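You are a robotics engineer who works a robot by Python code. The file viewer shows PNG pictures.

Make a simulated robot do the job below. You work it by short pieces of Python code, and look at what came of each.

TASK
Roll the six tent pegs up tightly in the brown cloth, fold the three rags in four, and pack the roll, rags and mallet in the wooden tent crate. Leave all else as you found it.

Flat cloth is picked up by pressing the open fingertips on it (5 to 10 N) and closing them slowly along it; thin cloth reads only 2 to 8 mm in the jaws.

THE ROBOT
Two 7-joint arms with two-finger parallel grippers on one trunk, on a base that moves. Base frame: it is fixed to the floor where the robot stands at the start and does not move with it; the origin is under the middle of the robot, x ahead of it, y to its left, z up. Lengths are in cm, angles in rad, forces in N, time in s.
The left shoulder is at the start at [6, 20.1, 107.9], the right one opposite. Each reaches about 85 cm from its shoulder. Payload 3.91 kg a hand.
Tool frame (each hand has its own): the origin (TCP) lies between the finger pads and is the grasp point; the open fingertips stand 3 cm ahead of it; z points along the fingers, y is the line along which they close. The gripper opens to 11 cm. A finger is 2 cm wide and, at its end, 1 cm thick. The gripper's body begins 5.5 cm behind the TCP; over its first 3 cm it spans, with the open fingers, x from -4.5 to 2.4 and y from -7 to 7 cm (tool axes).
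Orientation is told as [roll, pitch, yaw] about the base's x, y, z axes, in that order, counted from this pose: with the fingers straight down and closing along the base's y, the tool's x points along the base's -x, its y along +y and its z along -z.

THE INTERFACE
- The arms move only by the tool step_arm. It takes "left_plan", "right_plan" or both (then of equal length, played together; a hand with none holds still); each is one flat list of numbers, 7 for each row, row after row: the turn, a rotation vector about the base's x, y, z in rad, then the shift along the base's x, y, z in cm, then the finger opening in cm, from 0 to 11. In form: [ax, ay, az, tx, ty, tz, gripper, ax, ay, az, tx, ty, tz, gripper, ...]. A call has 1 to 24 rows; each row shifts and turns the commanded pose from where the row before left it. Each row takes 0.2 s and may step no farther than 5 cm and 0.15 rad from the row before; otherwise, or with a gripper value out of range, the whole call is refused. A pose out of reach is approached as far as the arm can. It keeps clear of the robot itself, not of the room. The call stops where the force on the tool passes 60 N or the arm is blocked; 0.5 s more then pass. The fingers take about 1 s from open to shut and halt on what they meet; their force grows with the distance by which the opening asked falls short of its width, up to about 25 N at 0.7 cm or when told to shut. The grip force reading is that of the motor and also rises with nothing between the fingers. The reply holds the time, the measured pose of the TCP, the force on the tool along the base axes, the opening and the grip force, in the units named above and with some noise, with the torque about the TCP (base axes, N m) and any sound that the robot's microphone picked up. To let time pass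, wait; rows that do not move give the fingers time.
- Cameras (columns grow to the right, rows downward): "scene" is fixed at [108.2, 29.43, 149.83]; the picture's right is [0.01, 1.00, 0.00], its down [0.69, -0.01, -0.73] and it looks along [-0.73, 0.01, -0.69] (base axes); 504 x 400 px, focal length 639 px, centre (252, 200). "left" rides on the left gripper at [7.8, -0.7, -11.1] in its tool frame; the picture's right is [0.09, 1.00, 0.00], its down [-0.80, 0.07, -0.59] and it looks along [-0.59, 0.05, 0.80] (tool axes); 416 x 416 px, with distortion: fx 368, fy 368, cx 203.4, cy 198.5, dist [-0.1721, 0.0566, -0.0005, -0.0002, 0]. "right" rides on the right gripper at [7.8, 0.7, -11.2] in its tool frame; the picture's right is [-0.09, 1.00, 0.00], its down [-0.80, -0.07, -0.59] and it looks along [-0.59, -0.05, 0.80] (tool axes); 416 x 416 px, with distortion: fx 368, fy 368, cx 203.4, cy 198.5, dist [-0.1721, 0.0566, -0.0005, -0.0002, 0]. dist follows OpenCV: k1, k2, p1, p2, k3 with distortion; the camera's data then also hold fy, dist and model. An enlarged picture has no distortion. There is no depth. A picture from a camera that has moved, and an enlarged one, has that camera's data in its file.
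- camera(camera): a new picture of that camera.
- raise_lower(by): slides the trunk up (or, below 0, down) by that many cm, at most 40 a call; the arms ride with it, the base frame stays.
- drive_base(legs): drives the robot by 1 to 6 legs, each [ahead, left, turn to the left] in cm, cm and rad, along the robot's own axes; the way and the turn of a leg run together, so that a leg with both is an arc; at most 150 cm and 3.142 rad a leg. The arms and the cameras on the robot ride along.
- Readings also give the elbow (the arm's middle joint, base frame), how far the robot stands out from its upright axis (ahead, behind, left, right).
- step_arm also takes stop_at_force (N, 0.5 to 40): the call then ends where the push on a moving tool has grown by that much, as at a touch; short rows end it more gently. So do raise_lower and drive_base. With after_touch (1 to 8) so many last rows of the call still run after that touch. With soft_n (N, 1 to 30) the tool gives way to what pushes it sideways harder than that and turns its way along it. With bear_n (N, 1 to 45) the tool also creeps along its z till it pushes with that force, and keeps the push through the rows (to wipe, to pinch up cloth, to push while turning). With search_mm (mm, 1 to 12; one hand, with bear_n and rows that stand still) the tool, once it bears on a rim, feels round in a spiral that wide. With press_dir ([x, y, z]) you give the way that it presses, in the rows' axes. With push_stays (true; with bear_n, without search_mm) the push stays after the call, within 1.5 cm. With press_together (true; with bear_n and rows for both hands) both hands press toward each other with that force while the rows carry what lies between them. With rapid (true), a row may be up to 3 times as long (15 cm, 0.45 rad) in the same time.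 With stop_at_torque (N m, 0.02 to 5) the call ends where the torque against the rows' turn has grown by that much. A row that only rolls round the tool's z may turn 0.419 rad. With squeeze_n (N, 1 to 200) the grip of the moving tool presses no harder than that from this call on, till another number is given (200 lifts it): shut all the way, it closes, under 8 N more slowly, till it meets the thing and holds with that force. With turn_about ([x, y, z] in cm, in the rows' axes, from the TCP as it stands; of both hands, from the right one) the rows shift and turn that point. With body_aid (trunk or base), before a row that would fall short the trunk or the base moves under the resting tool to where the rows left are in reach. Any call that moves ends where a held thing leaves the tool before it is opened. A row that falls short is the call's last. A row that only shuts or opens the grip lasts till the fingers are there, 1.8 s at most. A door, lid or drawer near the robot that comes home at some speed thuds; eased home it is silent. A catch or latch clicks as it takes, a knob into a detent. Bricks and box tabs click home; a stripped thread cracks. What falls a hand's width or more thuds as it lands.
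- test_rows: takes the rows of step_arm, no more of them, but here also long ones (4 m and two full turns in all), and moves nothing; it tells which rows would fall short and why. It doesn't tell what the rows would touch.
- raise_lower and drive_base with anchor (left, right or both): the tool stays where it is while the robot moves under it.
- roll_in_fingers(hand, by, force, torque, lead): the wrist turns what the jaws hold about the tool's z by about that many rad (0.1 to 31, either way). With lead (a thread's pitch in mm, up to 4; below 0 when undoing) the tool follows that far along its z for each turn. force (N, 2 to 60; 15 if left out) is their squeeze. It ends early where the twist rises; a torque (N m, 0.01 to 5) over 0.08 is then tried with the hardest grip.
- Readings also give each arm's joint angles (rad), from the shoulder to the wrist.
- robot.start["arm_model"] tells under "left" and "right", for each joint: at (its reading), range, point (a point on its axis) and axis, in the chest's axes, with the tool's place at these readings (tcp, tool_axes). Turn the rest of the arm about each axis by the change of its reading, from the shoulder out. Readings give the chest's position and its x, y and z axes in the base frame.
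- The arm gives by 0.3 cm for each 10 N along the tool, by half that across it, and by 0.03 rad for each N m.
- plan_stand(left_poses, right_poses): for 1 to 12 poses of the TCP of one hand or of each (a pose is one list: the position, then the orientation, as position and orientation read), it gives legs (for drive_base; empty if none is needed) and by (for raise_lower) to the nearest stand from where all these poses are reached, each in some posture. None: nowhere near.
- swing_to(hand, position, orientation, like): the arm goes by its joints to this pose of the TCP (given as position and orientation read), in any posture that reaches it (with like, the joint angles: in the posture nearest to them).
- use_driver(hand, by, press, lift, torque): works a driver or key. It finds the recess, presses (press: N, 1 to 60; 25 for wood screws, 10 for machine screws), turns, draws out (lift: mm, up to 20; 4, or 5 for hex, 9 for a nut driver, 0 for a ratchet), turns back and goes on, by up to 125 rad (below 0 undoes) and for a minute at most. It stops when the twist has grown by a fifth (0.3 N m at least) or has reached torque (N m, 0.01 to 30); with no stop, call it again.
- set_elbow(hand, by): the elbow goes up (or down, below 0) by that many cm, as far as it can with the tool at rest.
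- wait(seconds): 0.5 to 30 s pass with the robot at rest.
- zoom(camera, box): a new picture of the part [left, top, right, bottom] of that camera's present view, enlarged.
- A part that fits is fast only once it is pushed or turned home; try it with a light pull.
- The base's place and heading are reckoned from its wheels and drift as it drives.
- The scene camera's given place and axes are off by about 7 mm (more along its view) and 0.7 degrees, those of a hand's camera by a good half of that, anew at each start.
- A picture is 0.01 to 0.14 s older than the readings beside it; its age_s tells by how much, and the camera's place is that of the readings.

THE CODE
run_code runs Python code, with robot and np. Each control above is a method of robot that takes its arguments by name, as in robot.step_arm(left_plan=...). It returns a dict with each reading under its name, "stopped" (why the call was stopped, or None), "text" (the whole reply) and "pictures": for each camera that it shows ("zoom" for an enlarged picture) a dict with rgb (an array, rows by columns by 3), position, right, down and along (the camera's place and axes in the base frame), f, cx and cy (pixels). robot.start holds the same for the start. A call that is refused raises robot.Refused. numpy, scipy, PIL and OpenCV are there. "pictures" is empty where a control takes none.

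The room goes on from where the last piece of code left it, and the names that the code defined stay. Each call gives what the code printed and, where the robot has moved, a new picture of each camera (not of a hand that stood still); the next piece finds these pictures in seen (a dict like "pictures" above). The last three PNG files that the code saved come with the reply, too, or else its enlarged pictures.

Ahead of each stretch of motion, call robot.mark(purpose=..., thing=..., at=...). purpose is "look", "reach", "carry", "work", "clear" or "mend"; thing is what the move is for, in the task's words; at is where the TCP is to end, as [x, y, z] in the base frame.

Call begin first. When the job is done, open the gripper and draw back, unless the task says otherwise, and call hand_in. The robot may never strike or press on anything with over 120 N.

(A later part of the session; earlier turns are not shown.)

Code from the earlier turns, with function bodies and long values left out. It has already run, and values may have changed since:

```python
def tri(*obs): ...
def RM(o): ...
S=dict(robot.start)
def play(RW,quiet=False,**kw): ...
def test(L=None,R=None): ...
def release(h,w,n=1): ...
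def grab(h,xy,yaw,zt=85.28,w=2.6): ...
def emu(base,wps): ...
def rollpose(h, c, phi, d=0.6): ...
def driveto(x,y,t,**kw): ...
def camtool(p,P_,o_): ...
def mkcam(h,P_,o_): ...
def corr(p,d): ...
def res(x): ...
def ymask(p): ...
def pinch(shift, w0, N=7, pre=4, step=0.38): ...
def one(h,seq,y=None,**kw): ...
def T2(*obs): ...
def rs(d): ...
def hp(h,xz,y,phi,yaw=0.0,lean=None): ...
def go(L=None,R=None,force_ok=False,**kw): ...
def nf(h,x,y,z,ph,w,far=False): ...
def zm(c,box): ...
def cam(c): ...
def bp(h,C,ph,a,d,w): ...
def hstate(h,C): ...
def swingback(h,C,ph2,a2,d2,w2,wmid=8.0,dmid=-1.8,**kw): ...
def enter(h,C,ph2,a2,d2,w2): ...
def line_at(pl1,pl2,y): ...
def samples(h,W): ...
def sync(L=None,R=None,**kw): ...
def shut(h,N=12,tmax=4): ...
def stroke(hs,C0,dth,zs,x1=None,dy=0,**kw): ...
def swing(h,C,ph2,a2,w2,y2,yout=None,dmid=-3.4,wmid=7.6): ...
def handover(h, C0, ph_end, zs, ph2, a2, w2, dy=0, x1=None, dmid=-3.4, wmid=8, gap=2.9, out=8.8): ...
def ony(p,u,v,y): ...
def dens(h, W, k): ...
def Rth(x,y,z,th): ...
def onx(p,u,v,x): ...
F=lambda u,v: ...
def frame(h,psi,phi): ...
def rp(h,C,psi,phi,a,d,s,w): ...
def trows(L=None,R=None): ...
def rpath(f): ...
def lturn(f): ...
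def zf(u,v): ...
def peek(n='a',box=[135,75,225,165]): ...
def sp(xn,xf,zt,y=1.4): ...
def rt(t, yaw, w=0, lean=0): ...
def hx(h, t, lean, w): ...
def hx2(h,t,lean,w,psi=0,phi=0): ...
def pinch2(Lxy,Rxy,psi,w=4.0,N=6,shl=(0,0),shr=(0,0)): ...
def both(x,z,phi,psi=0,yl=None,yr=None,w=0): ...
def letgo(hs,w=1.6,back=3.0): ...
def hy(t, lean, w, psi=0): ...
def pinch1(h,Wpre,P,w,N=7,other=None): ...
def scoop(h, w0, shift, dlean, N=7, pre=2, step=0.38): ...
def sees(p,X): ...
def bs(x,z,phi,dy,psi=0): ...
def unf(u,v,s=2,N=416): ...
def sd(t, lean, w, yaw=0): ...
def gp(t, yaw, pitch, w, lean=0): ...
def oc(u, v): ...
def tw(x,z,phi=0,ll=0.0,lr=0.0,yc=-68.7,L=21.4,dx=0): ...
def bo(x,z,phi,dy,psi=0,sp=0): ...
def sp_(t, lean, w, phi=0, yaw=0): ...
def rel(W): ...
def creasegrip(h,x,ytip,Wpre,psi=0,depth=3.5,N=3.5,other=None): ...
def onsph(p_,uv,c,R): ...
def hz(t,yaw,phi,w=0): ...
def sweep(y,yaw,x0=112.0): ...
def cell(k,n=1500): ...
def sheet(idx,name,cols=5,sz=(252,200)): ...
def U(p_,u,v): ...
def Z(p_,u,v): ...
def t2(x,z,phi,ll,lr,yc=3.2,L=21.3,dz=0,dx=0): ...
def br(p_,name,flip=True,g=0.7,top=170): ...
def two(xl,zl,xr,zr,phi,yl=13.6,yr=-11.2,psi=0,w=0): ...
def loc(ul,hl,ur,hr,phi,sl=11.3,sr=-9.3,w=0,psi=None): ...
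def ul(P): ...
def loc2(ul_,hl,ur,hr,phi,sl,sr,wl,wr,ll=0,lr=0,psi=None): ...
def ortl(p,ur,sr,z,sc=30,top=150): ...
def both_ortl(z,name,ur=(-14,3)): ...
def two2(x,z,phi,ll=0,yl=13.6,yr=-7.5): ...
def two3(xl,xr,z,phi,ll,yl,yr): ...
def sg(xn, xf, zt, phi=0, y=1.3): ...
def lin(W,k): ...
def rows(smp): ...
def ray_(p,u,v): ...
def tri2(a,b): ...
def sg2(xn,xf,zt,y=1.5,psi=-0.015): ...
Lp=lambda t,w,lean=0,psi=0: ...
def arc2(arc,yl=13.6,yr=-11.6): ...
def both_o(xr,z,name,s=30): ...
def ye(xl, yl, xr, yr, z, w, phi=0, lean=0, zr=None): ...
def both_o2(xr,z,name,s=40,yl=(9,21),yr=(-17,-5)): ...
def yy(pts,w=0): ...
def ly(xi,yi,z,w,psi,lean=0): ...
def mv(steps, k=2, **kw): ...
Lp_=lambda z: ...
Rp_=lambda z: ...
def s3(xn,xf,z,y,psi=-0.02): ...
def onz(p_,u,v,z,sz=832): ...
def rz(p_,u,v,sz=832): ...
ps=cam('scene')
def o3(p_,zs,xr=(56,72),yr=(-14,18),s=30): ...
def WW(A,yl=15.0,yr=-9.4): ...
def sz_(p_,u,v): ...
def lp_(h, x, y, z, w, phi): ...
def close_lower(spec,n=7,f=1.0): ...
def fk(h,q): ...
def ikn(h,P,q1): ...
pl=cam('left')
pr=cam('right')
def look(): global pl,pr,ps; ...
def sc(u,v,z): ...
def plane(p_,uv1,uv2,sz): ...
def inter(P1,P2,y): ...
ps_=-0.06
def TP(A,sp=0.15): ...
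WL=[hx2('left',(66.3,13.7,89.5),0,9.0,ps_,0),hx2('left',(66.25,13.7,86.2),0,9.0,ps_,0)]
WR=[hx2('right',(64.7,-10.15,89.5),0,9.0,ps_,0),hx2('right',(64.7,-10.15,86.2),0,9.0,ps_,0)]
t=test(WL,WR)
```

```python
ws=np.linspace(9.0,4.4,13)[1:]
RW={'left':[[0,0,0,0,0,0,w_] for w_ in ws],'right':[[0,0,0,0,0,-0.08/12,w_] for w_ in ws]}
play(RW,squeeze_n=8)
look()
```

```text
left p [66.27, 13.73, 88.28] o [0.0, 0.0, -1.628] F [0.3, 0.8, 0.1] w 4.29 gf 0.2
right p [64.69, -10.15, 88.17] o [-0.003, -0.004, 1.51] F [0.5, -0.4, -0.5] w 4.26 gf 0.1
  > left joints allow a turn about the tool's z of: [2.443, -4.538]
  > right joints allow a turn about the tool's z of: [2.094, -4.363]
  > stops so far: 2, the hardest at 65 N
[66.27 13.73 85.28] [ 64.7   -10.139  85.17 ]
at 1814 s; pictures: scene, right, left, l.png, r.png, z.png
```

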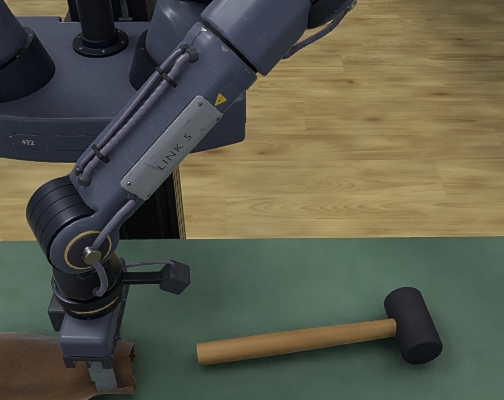

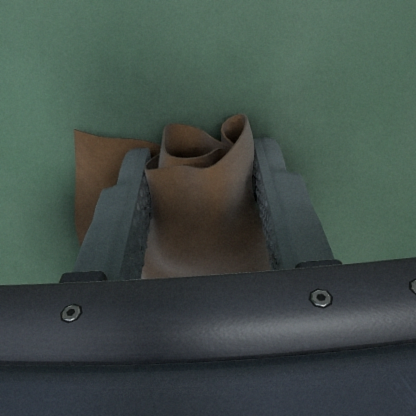

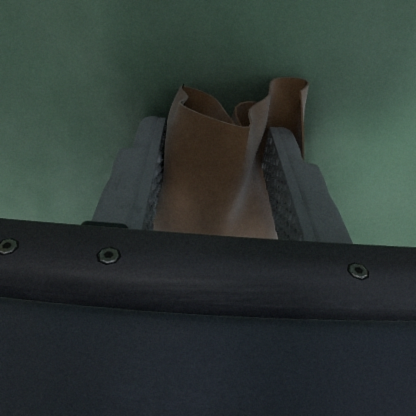

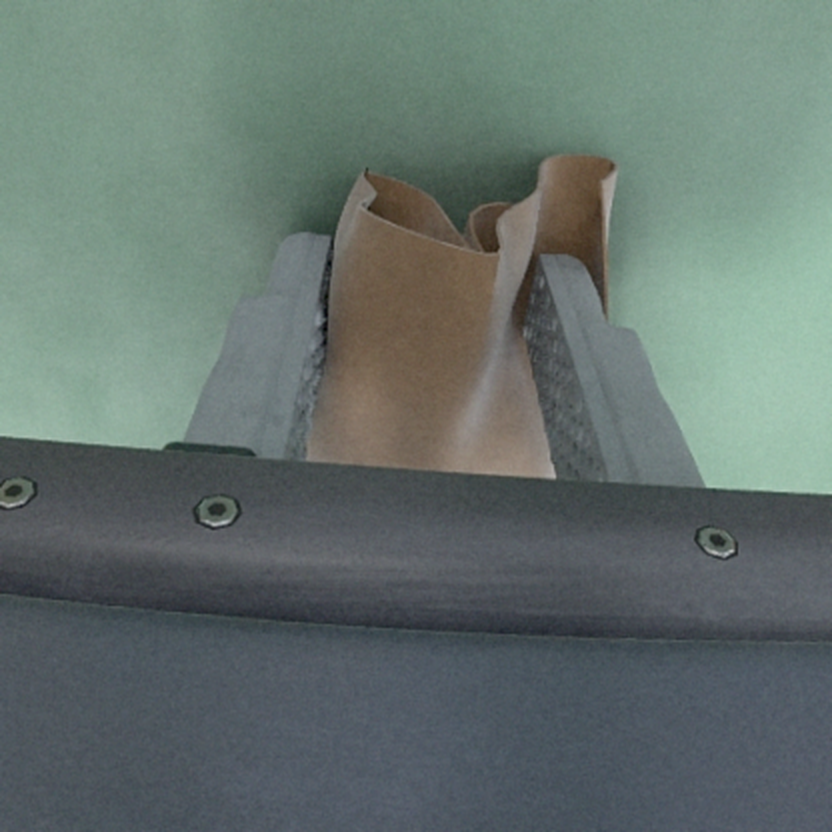

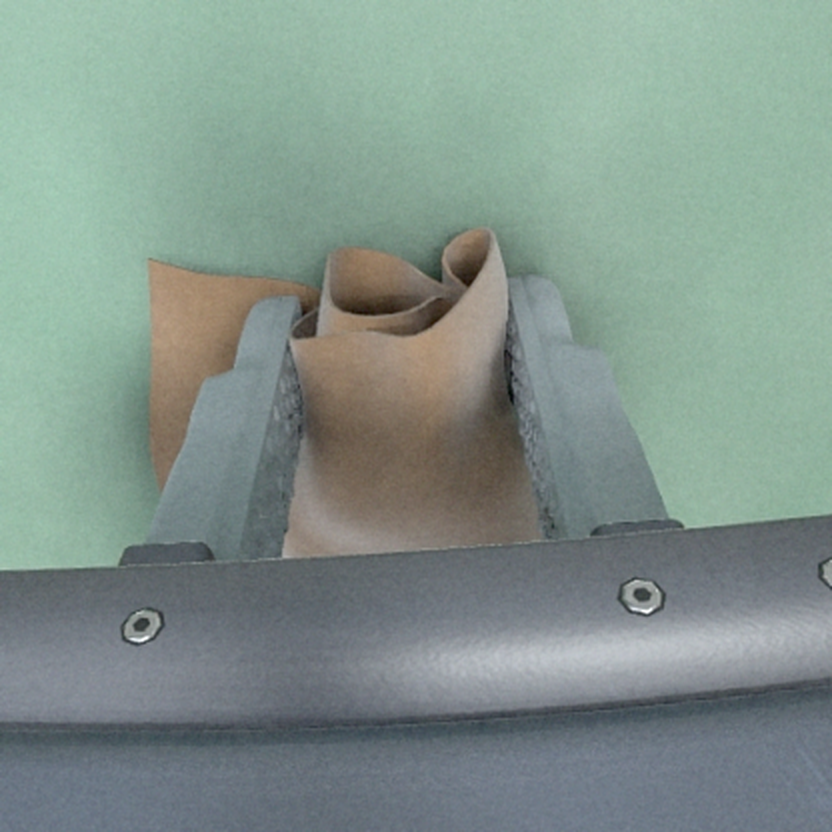

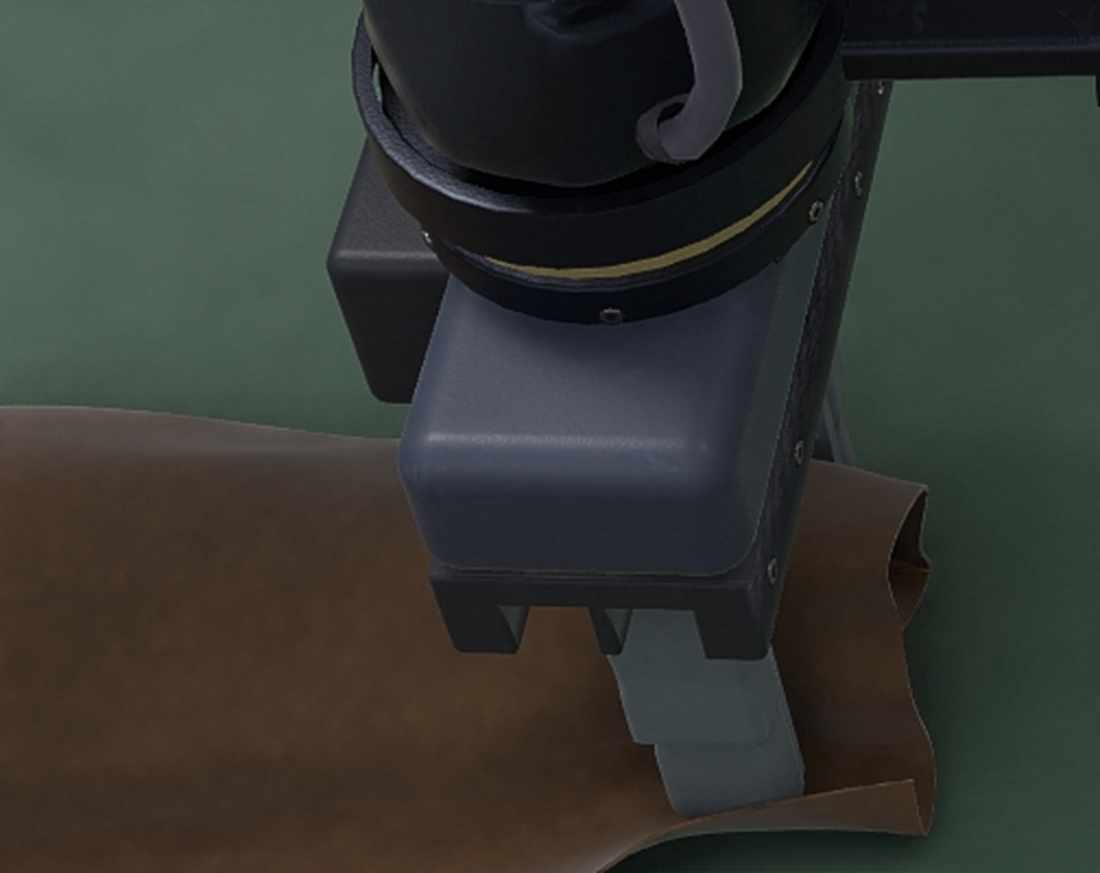

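```python
ws=np.linspace(4.3,2.0,7)[1:]
RW={'left':[[0,0,0,0,0,0,w_] for w_ in ws],'right':[[0,0,0,0,-0.04,0.01,w_] for w_ in ws]}
play(RW,squeeze_n=10)
look()
```

```text
left p [66.28, 13.72, 88.26] o [0.0, -0.004, -1.627] F [0.6, 0.8, 0.8] w 1.97 gf 0.6
right p [64.73, -10.42, 88.29] o [-0.002, -0.002, 1.51] F [0.2, 0.2, -0.3] w 1.91 gf 0.8
  > left joints allow a turn about the tool's z of: [2.443, -4.538]
  > right joints allow a turn about the tool's z of: [2.094, -4.363]
  > stops so far: 2, the hardest at 65 N
[66.279 13.708 85.26 ] [ 64.736 -10.414  85.29 ]
at 1818 s; pictures: scene, right, left, l.png, r.png, z.png
```

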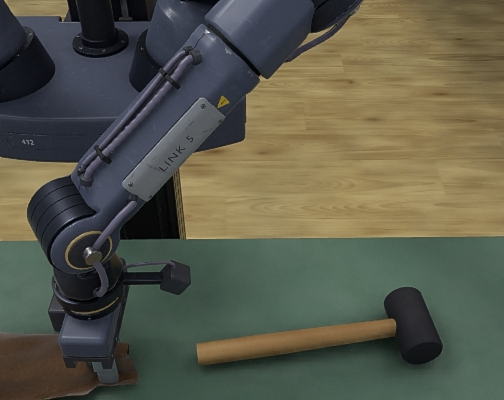

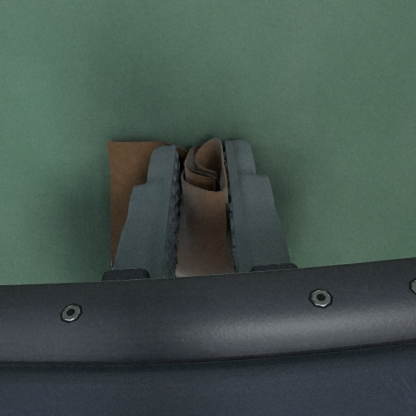

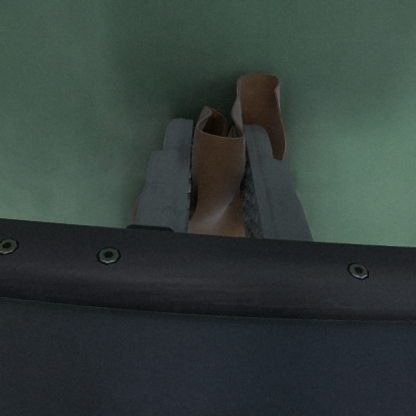

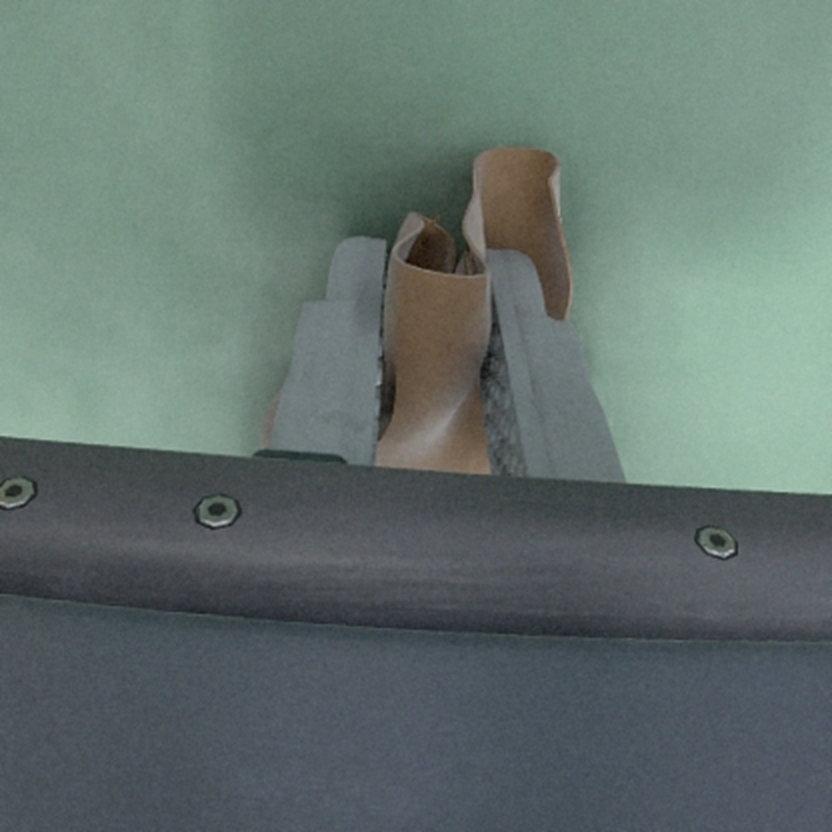

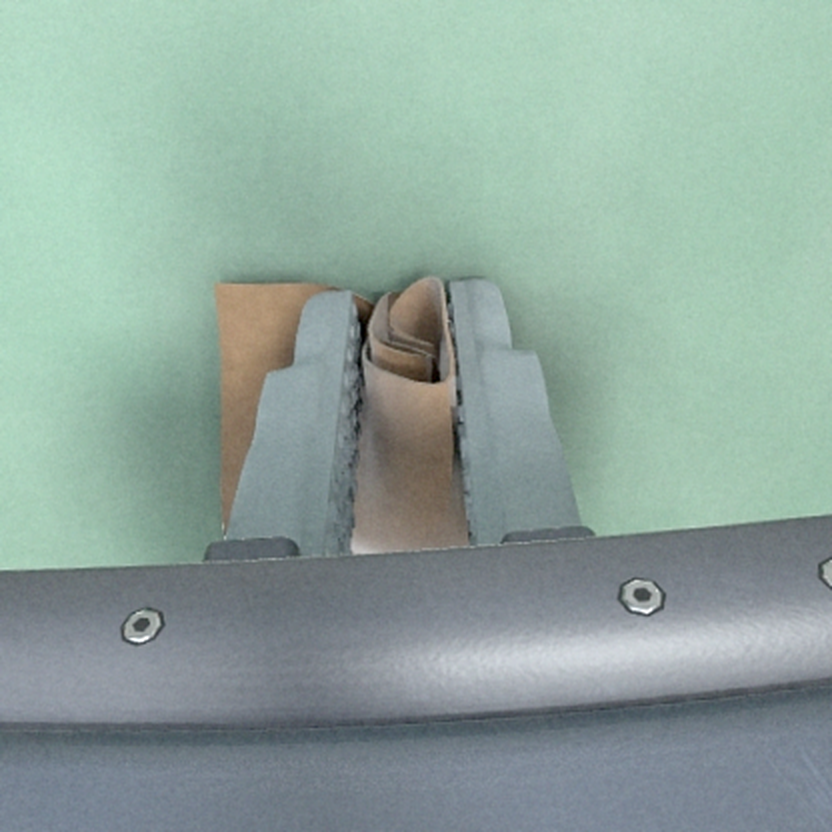

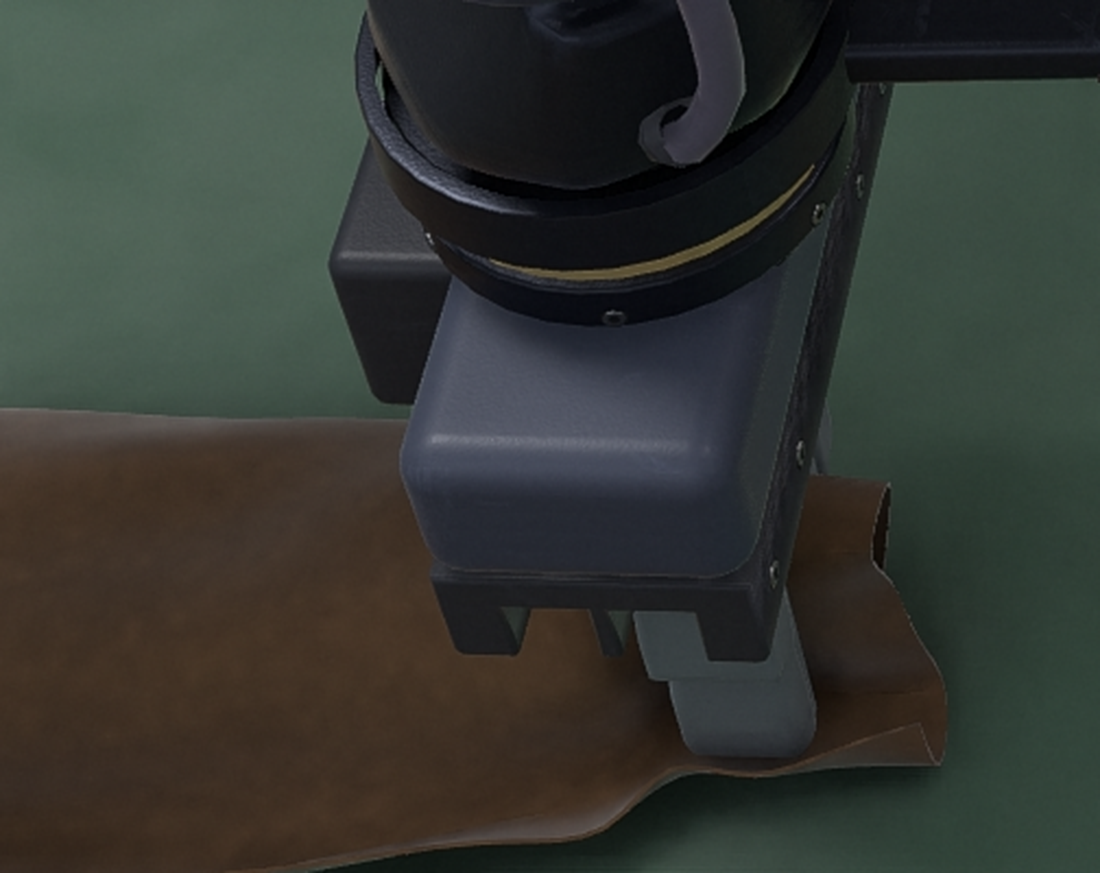

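```python
RW={'left':[[0,0,0,0,0,0.02,w_] for w_ in (1.6,1.2,0,0)],'right':[[0,0,0,0,0.03,0.02,w_] for w_ in (1.6,1.2,0,0)]}
play(RW,squeeze_n=200)
if min(S['left_grasp_force'],S['right_grasp_force'])<18: r=play({'left':[[0]*7],'right':[[0]*7]},squeeze_n=200)
look()
```

```text
left p [66.26, 13.67, 88.36] o [-0.002, -0.002, -1.628] F [0.4, 0.3, 2.0] w 0.46 gf 25.3
right p [64.73, -10.3, 88.38] o [0.0, -0.002, 1.508] F [0.4, 1.0, -0.5] w 1.1 gf 25.0
  > left joints allow a turn about the tool's z of: [2.443, -4.538]
  > right joints allow a turn about the tool's z of: [2.094, -4.363]
  > stops so far: 2, the hardest at 65 N
[66.254 13.664 85.36 ] [ 64.73  -10.294  85.38 ]
at 1820 s; pictures: scene, right, left, l.png, r.png, z.png
```

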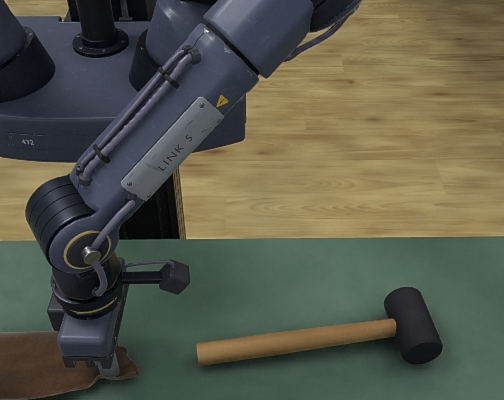

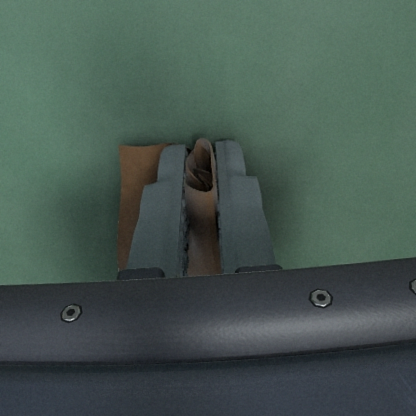

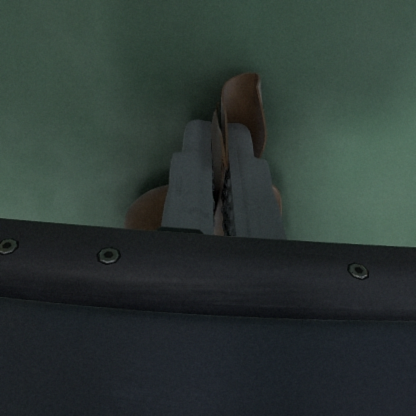

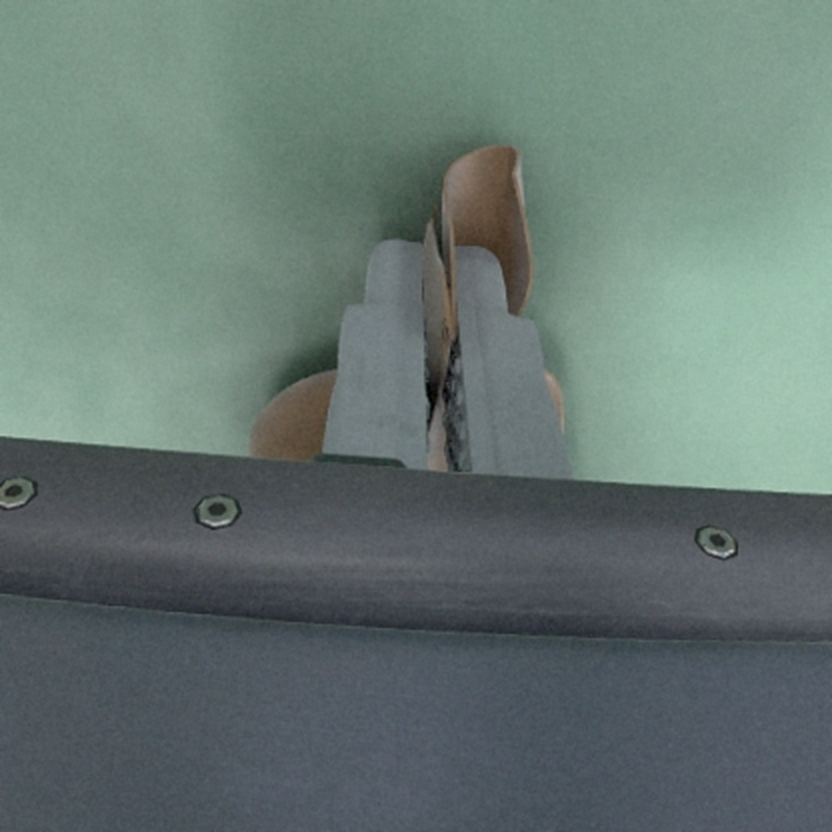

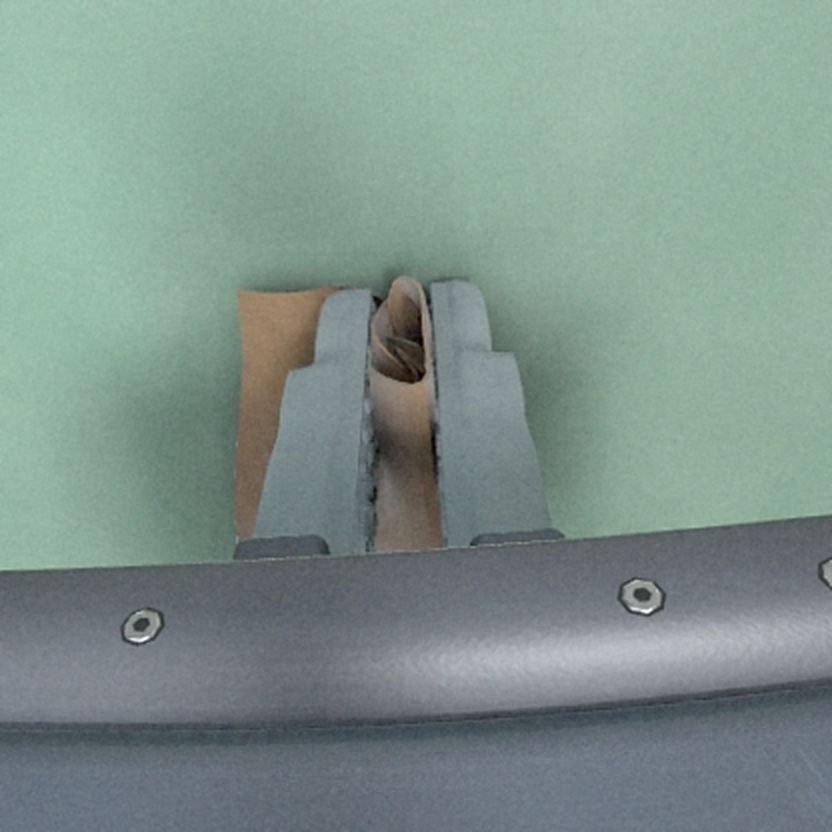

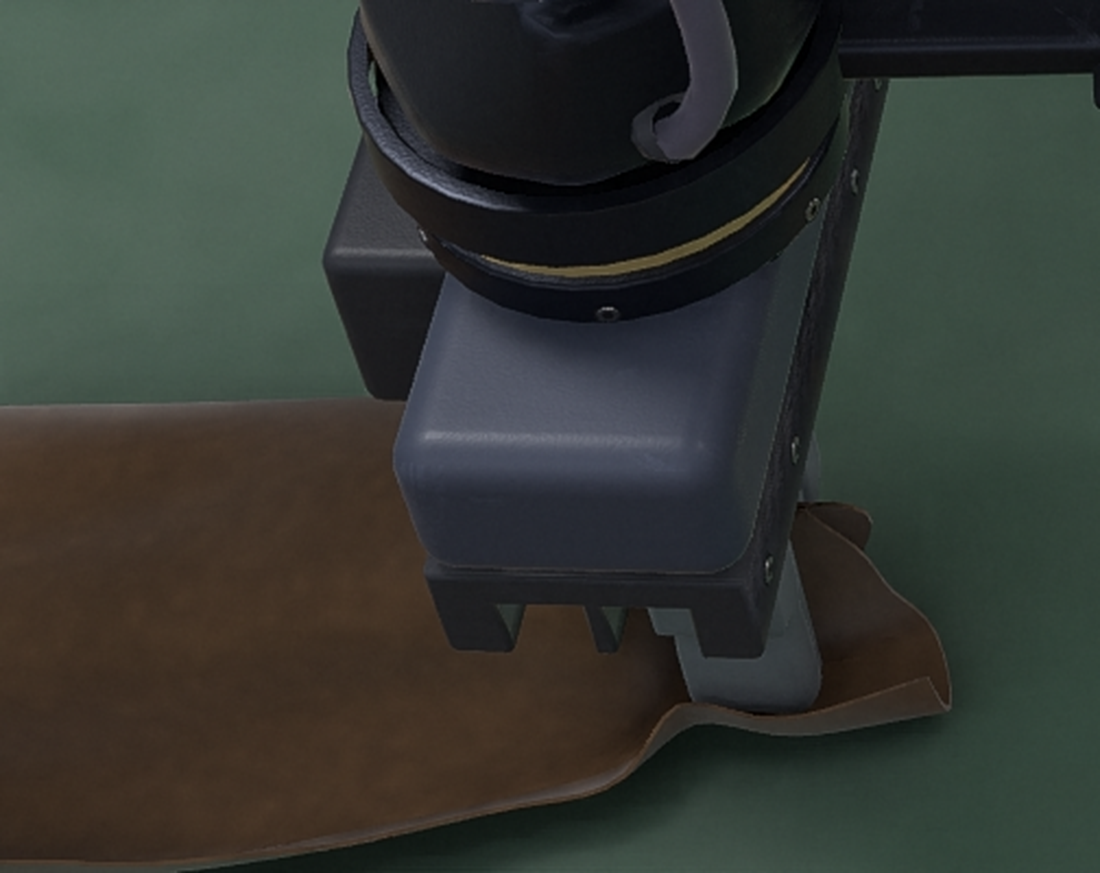

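```python
b=zm('right',[160,125,250,215]);br(b,'r2',flip=False,top=140)
b2=zm('right',[155,190,255,290]);br(b2,'r3',flip=False,top=140)
a=zm('left',[110,60,300,250]);br(a,'l2',flip=False,top=140)
```

```text
at 1820 s; pictures: r2.png, r3.png, l2.png
```

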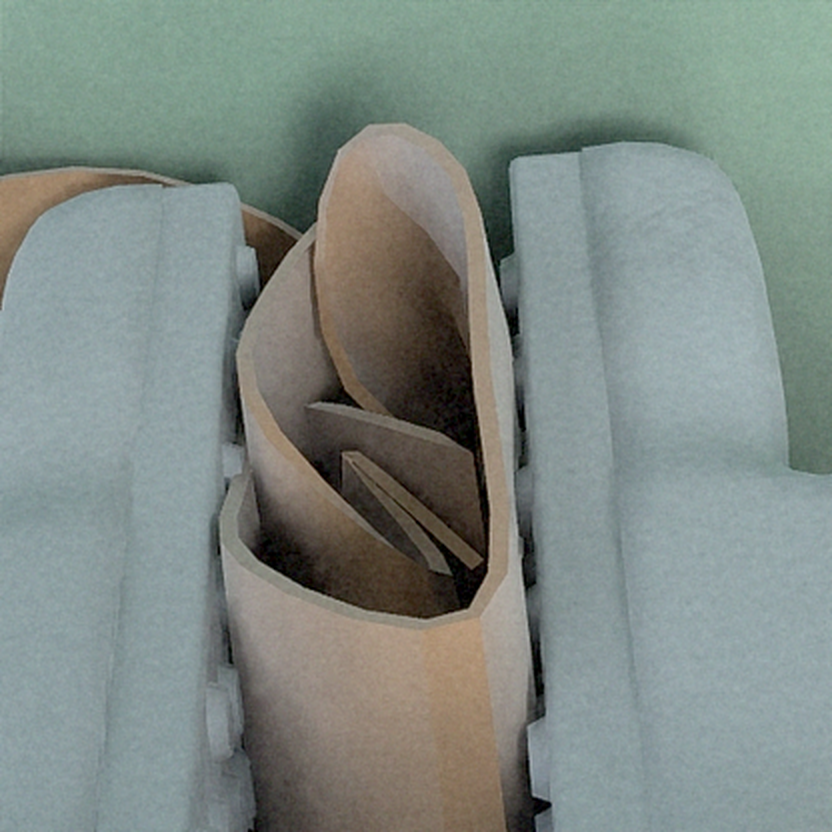

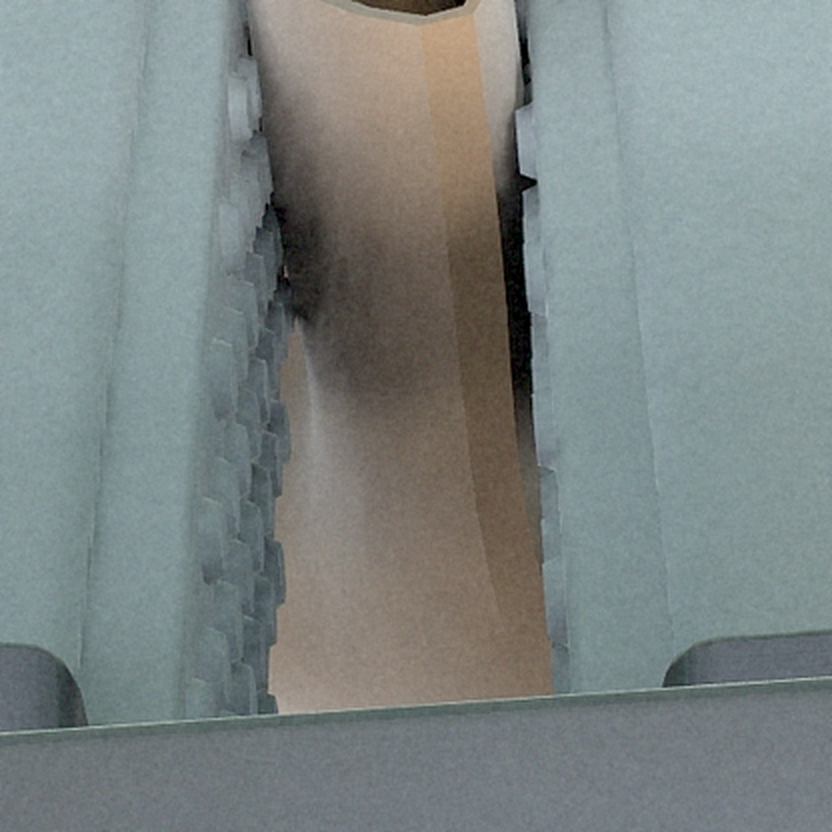

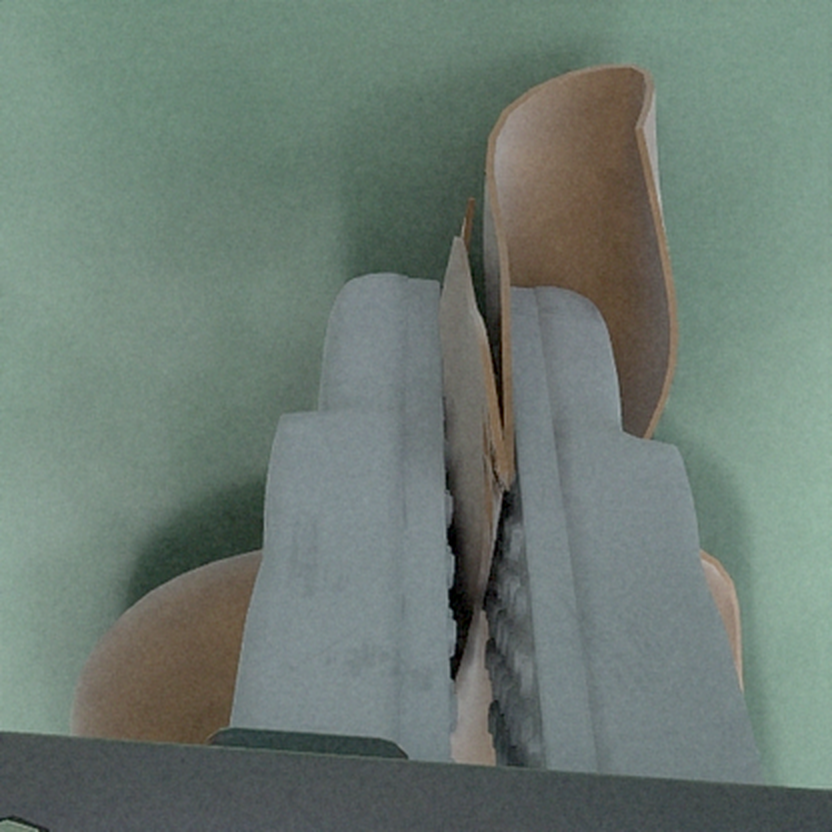

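```python
robot.mark(purpose='carry',thing='the roll',at=[66.3,13.7,91.4])
mv([(0,1.0,0),(0,1.0,0),(0,1.0,0)],k=2)
look()
b=zm('right',[140,100,280,240]);br(b,'r2',flip=False,top=140)
```

```text
left p [66.24, 13.66, 91.33] o [-0.002, 0.0, -1.628] F [0.3, 0.6, -0.7] w 0.46 gf 25.1
right p [64.73, -10.29, 91.35] o [0.0, 0.0, 1.51] F [0.3, 0.4, -1.6] w 1.1 gf 25.1
  > left joints allow a turn about the tool's z of: [2.443, -4.538]
  > right joints allow a turn about the tool's z of: [2.094, -4.363]
  > stops so far: 2, the hardest at 65 N
[66.234 13.66  88.33 ] [ 64.73 -10.29  88.35]
at 1824 s; pictures: scene, right, left, r.png, z.png, r2.png
```

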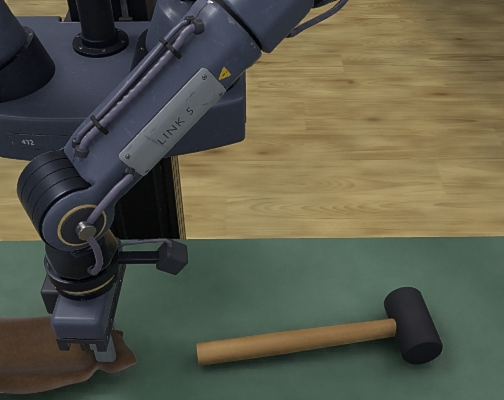

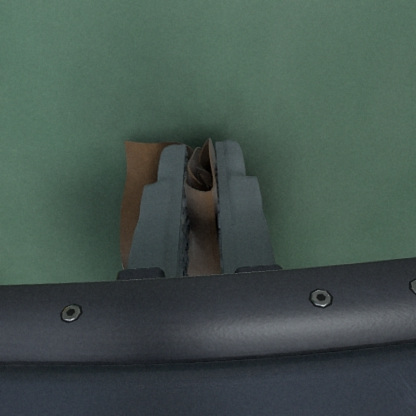

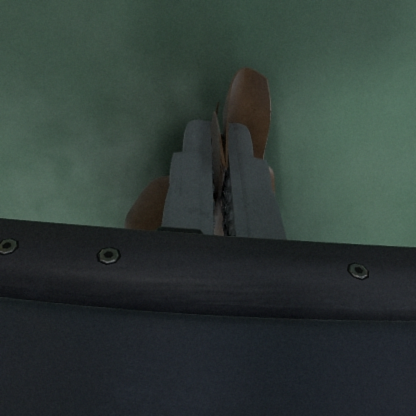

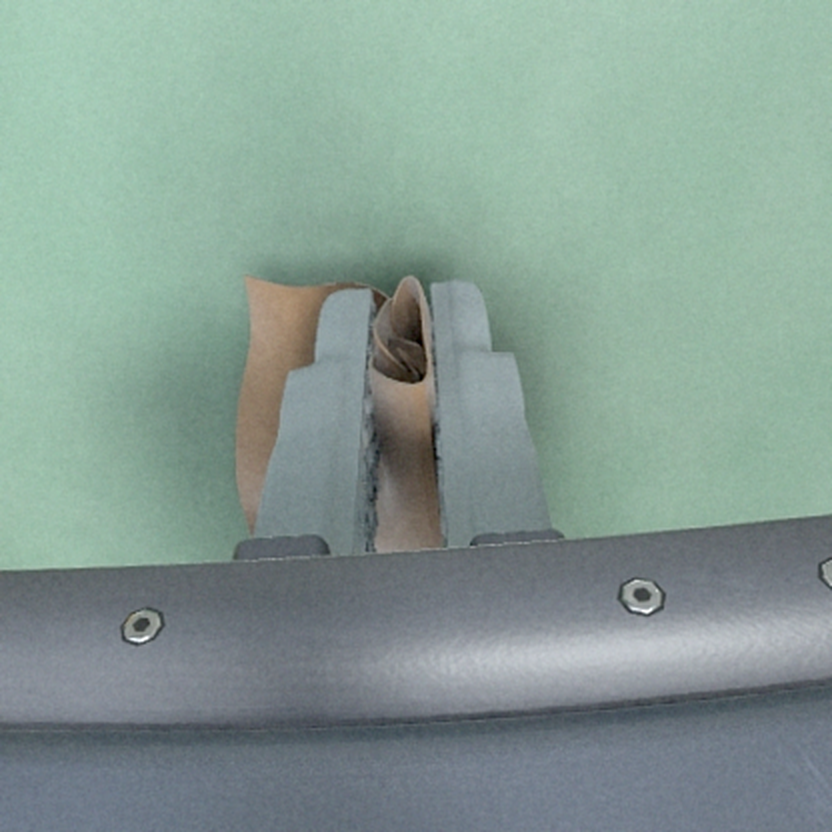

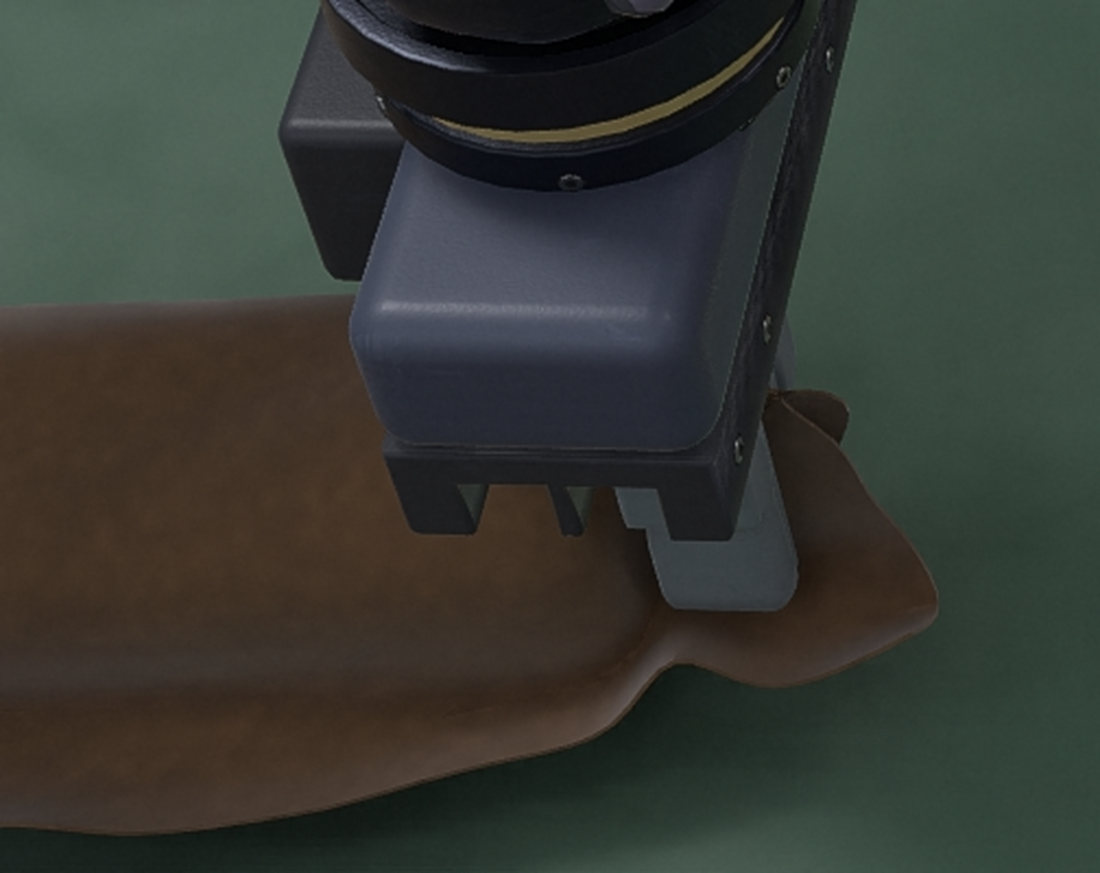

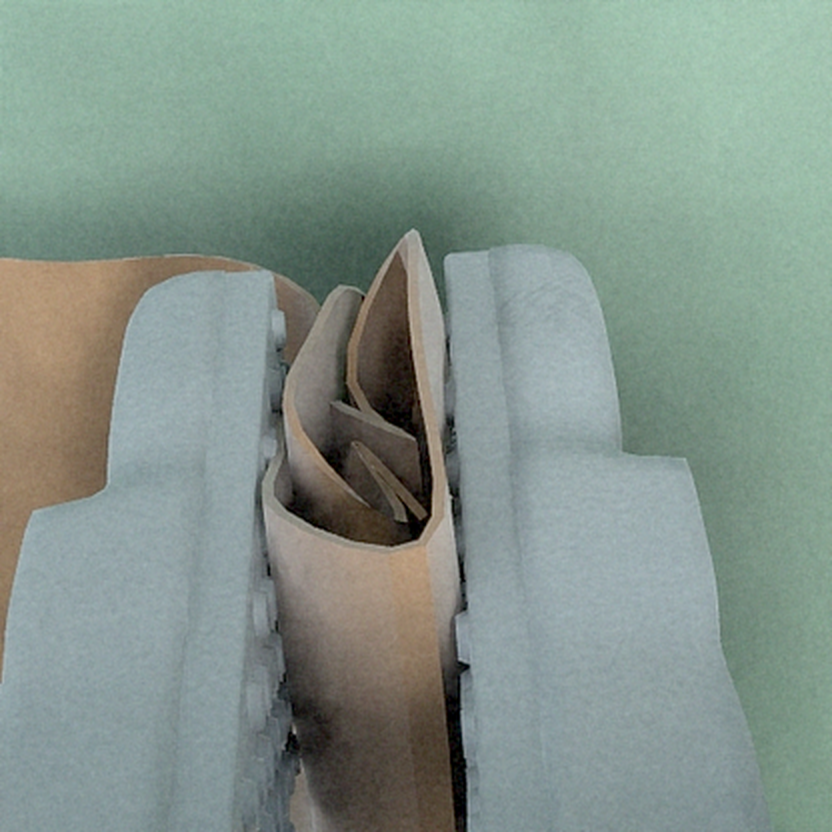

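```python
for uv in [(0,828),(130,833),(350,800),(590,738),(680,662),(780,686),(935,615)]:
    print(uv,[sc(*uv,z_).tolist() for z_ in (86,87,88.3)])
print('crest',sc(0,675,89.5),sc(0,675,90.3),'near',sc(0,307,90.3),sc(0,307,91))
for uv in [(246,277),(250,340),(237,440),(240,490),(252,530)]:
    print('R',uv,[onz(pr,*uv,z_).tolist() for z_ in (86,87,88.3)])
for uv in [(497,137),(540,200),(533,300),(545,340),(556,400),(255,430)]:
    print('L',uv,[onz(pl,*uv,z_).tolist() for z_ in (86,87,88.3,90)])
print(tri(sz_(ps,935,615),rz(pl,497,137)))
br(pl,'l',flip=False,top=130)
for h in ['left','right']: print(h,S[h+'_joint_angles'] if h+'_joint_angles' in S else [k for k in S if h in k])
```

```text
(0, 828) [[70.01, 2.18, 86.0], [70.61, 2.61, 87.0], [71.38, 3.16, 88.3]]
(130, 833) [[70.15, 4.33, 86.0], [70.74, 4.72, 87.0], [71.5, 5.22, 88.3]]
(350, 800) [[69.61, 7.78, 86.0], [70.21, 8.12, 87.0], [70.99, 8.56, 88.3]]
(590, 738) [[68.54, 11.52, 86.0], [69.15, 11.8, 87.0], [69.95, 12.16, 88.3]]
(680, 662) [[67.12, 12.79, 86.0], [67.75, 13.05, 87.0], [68.58, 13.38, 88.3]]
(780, 686) [[67.61, 14.53, 86.0], [68.24, 14.77, 87.0], [69.06, 15.07, 88.3]]
(935, 615) [[66.28, 16.98, 86.0], [66.93, 17.17, 87.0], [67.78, 17.42, 88.3]]
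crest [69.38  2.94 89.5 ] [69.89  3.29 90.3 ] near [62.78  1.39 90.3 ] [63.3   1.71 91.  ]
R (246, 277) [[68.64, -10.8, 86.0], [68.32, -11.27, 87.0], [67.9, -11.88, 88.3]]
R (250, 340) [[69.05, -8.99, 86.0], [68.7, -9.58, 87.0], [68.25, -10.34, 88.3]]
R (237, 440) [[70.38, -5.75, 86.0], [69.95, -6.53, 87.0], [69.39, -7.55, 88.3]]
R (240, 490) [[70.88, -3.8, 86.0], [70.42, -4.7, 87.0], [69.82, -5.88, 88.3]]
R (252, 530) [[71.02, -2.02, 86.0], [70.55, -3.03, 87.0], [69.94, -4.35, 88.3]]
L (497, 137) [[67.62, 16.31, 86.0], [67.5, 16.6, 87.0], [67.35, 16.98, 88.3], [67.14, 17.49, 90.0]]
L (540, 200) [[68.79, 14.83, 86.0], [68.6, 15.21, 87.0], [68.36, 15.71, 88.3], [68.03, 16.36, 90.0]]
L (533, 300) [[68.96, 12.1, 86.0], [68.76, 12.65, 87.0], [68.5, 13.36, 88.3], [68.16, 14.29, 90.0]]
L (545, 340) [[69.44, 10.9, 86.0], [69.21, 11.52, 87.0], [68.91, 12.32, 88.3], [68.52, 13.38, 90.0]]
L (556, 400) [[70.04, 8.91, 86.0], [69.77, 9.65, 87.0], [69.43, 10.61, 88.3], [68.98, 11.86, 90.0]]
L (255, 430) [[61.35, 7.46, 86.0], [61.6, 8.29, 87.0], [61.93, 9.36, 88.3], [62.37, 10.76, 90.0]]
(array([67.421, 17.099, 87.858]), [0.24, 0.24])
left ['left_position', 'left_orientation', 'left_contact_force', 'left_moment', 'left_gripper_width', 'left_grasp_force', 'left_joint angles', 'left_elbow', 'trunk travel left (down, up)', "left joints allow a turn about the tool's z of", 'left_mean force', 'stopped in row 10 (left hand)', 'stopped in row 6 (left hand)', 'stopped in row 5 (left hand)', 'left_still pressing with', 'stopped in row 4 (left hand)', 'stopped in row 3 (left hand)', 'stopped in row 7 (left hand)', 'left hand out of reach, approached as far as the arm can']
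right ['right_position', 'right_orientation', 'right_contact_force', 'right_moment', 'right_gripper_width', 'right_grasp_force', 'right_joint angles', 'right_elbow', "right joints allow a turn about the tool's z of", 'stopped in row 10 (right hand)', 'stopped in row 8 (right hand)', 'right_mean force', 'stopped in row 5 (right hand)', 'stopped in row 17 (right hand)', 'right hand out of reach, approached as far as the arm can', 'stopped in row 6 (right hand)', 'stopped in row 15 (right hand)', 'stopped in row 4 (right hand)', 'stopped in row 3 (right hand)']
at 1824 s; pictures: l.png
```

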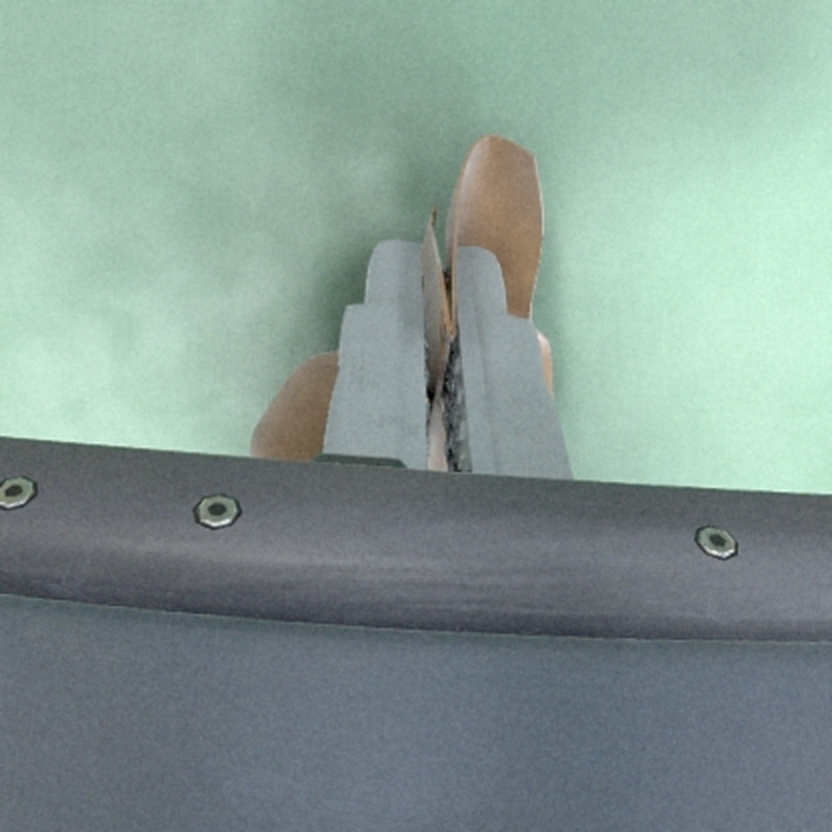

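```python
def RP(xc,zc,ph,d=0,w=(0,0),dy=0,psi=-0.06):
    # pose from the middle of the gathered ends (1.3 behind the tips); xc is the left hand's x minus 0.75
    out=[]
    for h,dx,y,w_ in (('left',-psi*12.0,13.66-d/2+dy,w[0]),('right',psi*12.0,-10.29+d/2+dy,w[1])):
        P=hx2(h,(0,0,0),0,w_,psi,ph);zt=RM(P[1])[:,2]
        out.append(hx2(h,np.array([xc+dx,y,zc])+1.3*zt,0,w_,psi,ph))
    return out
def RPS(A,**kw):
    P=[RP(*a_,**kw) for a_ in A];return [p_[0] for p_ in P],[p_[1] for p_ in P]
print(RP(65.48,89.65,0))
for xc in (57,60,63):
    for ph in (0.8,1.0,1.15):
        WL,WR=RPS([((65.5+xc)/2,91,ph/2),(xc,90.5,ph),(xc+1.5,87.6,ph)])
        print(xc,ph,end=' ');t=test(WL,WR)
print(S['left_joint angles'],S['right_joint angles'])
print([ (j['range']) for j in robot.start['arm_model']['left']['joints']] if 'joints' in robot.start['arm_model']['left'] else robot.start['arm_model']['left'].keys())
```

```text
[(array([66.2 , 13.66, 91.35]), array([ 0.   ,  0.   , -1.631]), 0), (array([ 64.76, -10.29,  91.35]), array([0.   , 0.   , 1.511]), 0)]
57 0.8 every row is in reach
57 1.0 every row is in reach
57 1.15 every row is in reach
60 0.8 every row is in reach
60 1.0 every row is in reach
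60 1.15 left hand would fall short: row 9 (row 9: joint 6 at its end (1 is at the shoulder); short by 2.7 cm and 0.035 rad; no clear posture reaches the last pose from here; it does with the base 10.0 cm ahead and 0.0 to the left; it does with the tool turned by [-0.017, -0.262, 0.0] rad about the base axes; with body_aid the robot looks for a place from which the rows are in reach)
right hand would fall short: row 9 (row 9: joint 5, 6 at its end (1 is at the shoulder); short by 1.1 cm and 0.017 rad; no clear posture reaches the last pose from here; it does with the base 10.0 cm ahead and 0.0 to the left; it does with the tool turned by [-0.017, -0.262, 0.0] rad about the base axes; with body_aid the robot looks for a place from which the rows are in reach)
63 0.8 every row is in reach
63 1.0 left hand would fall short: row 8 (row 8: joint 6 at its end (1 is at the shoulder); short by 2.2 cm and 0.035 rad; no clear posture reaches the last pose from here; it does with the base 10.0 cm ahead and 0.0 to the left; it does with the tool turned by [-0.017, -0.262, 0.0] rad about the base axes; with body_aid the robot looks for a place from which the rows are in reach)
63 1.15 left hand would fall short: row 8, 9 (row 8: joint 6 at its end (1 is at the shoulder); short by 0.3 cm and 0.14 rad; no clear posture reaches the last pose from here; it does with the base 10.0 cm ahead and 0.0 to the left; it does with the tool turned by [-0.035, -0.524, 0.0] rad about the base axes; with body_aid the robot looks for a place from which the rows are in reach)
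right hand would fall short: row 8, 9 (row 8: joint 5, 6 at its end (1 is at the shoulder); short by 0.1 cm and 0.052 rad; no clear posture reaches the last pose from here; it does with the base 10.0 cm ahead and 0.0 to the left; it does with the tool turned by [-0.017, -0.262, 0.0] rad about the base axes; with body_aid the robot looks for a place from which the rows are in reach)
[0.122, 1.051, 0.552, 1.616, -1.063, 0.986, -0.609] [-0.768, 1.223, -1.091, 1.745, -2.194, -0.829, 1.0]
dict_keys(['at', 'range', 'point', 'axis', 'slides', 'tcp', 'tool_axes'])
at 1824 s; pictures: scene
```

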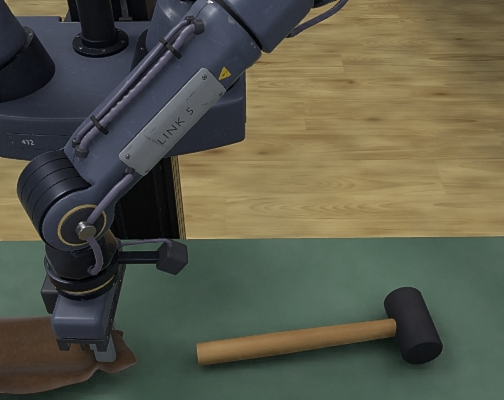

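```python
robot.mark(purpose='work',thing='the roll, turned onto its seam',at=[58.2,13.6,92.7])
WL,WR=RPS([(60.5,91.4,0.45),(56.0,91.8,1.0)])
t=test(WL,WR)
if 'every row is in reach' in t['text']:
    go(WL,WR,v=0.7,w=0.06)
look()
```

```text
every row is in reach
left p [58.18, 13.61, 92.77] o [-0.995, 0.0, -1.627] F [-1.9, 1.0, -1.2] w 0.43 gf 24.3
right p [56.7, -10.34, 92.72] o [0.99, 0.002, 1.51] F [0.3, 0.0, -1.2] w 0.38 gf 24.8
  > left joints allow a turn about the tool's z of: [2.269, -4.538]
  > right joints allow a turn about the tool's z of: [1.92, -4.363]
  > stops so far: 2, the hardest at 65 N
[55.668 13.751 91.136] [ 54.196 -10.191  91.074]
at 1829 s; pictures: scene, right, left, l.png, r.png, z.png
```

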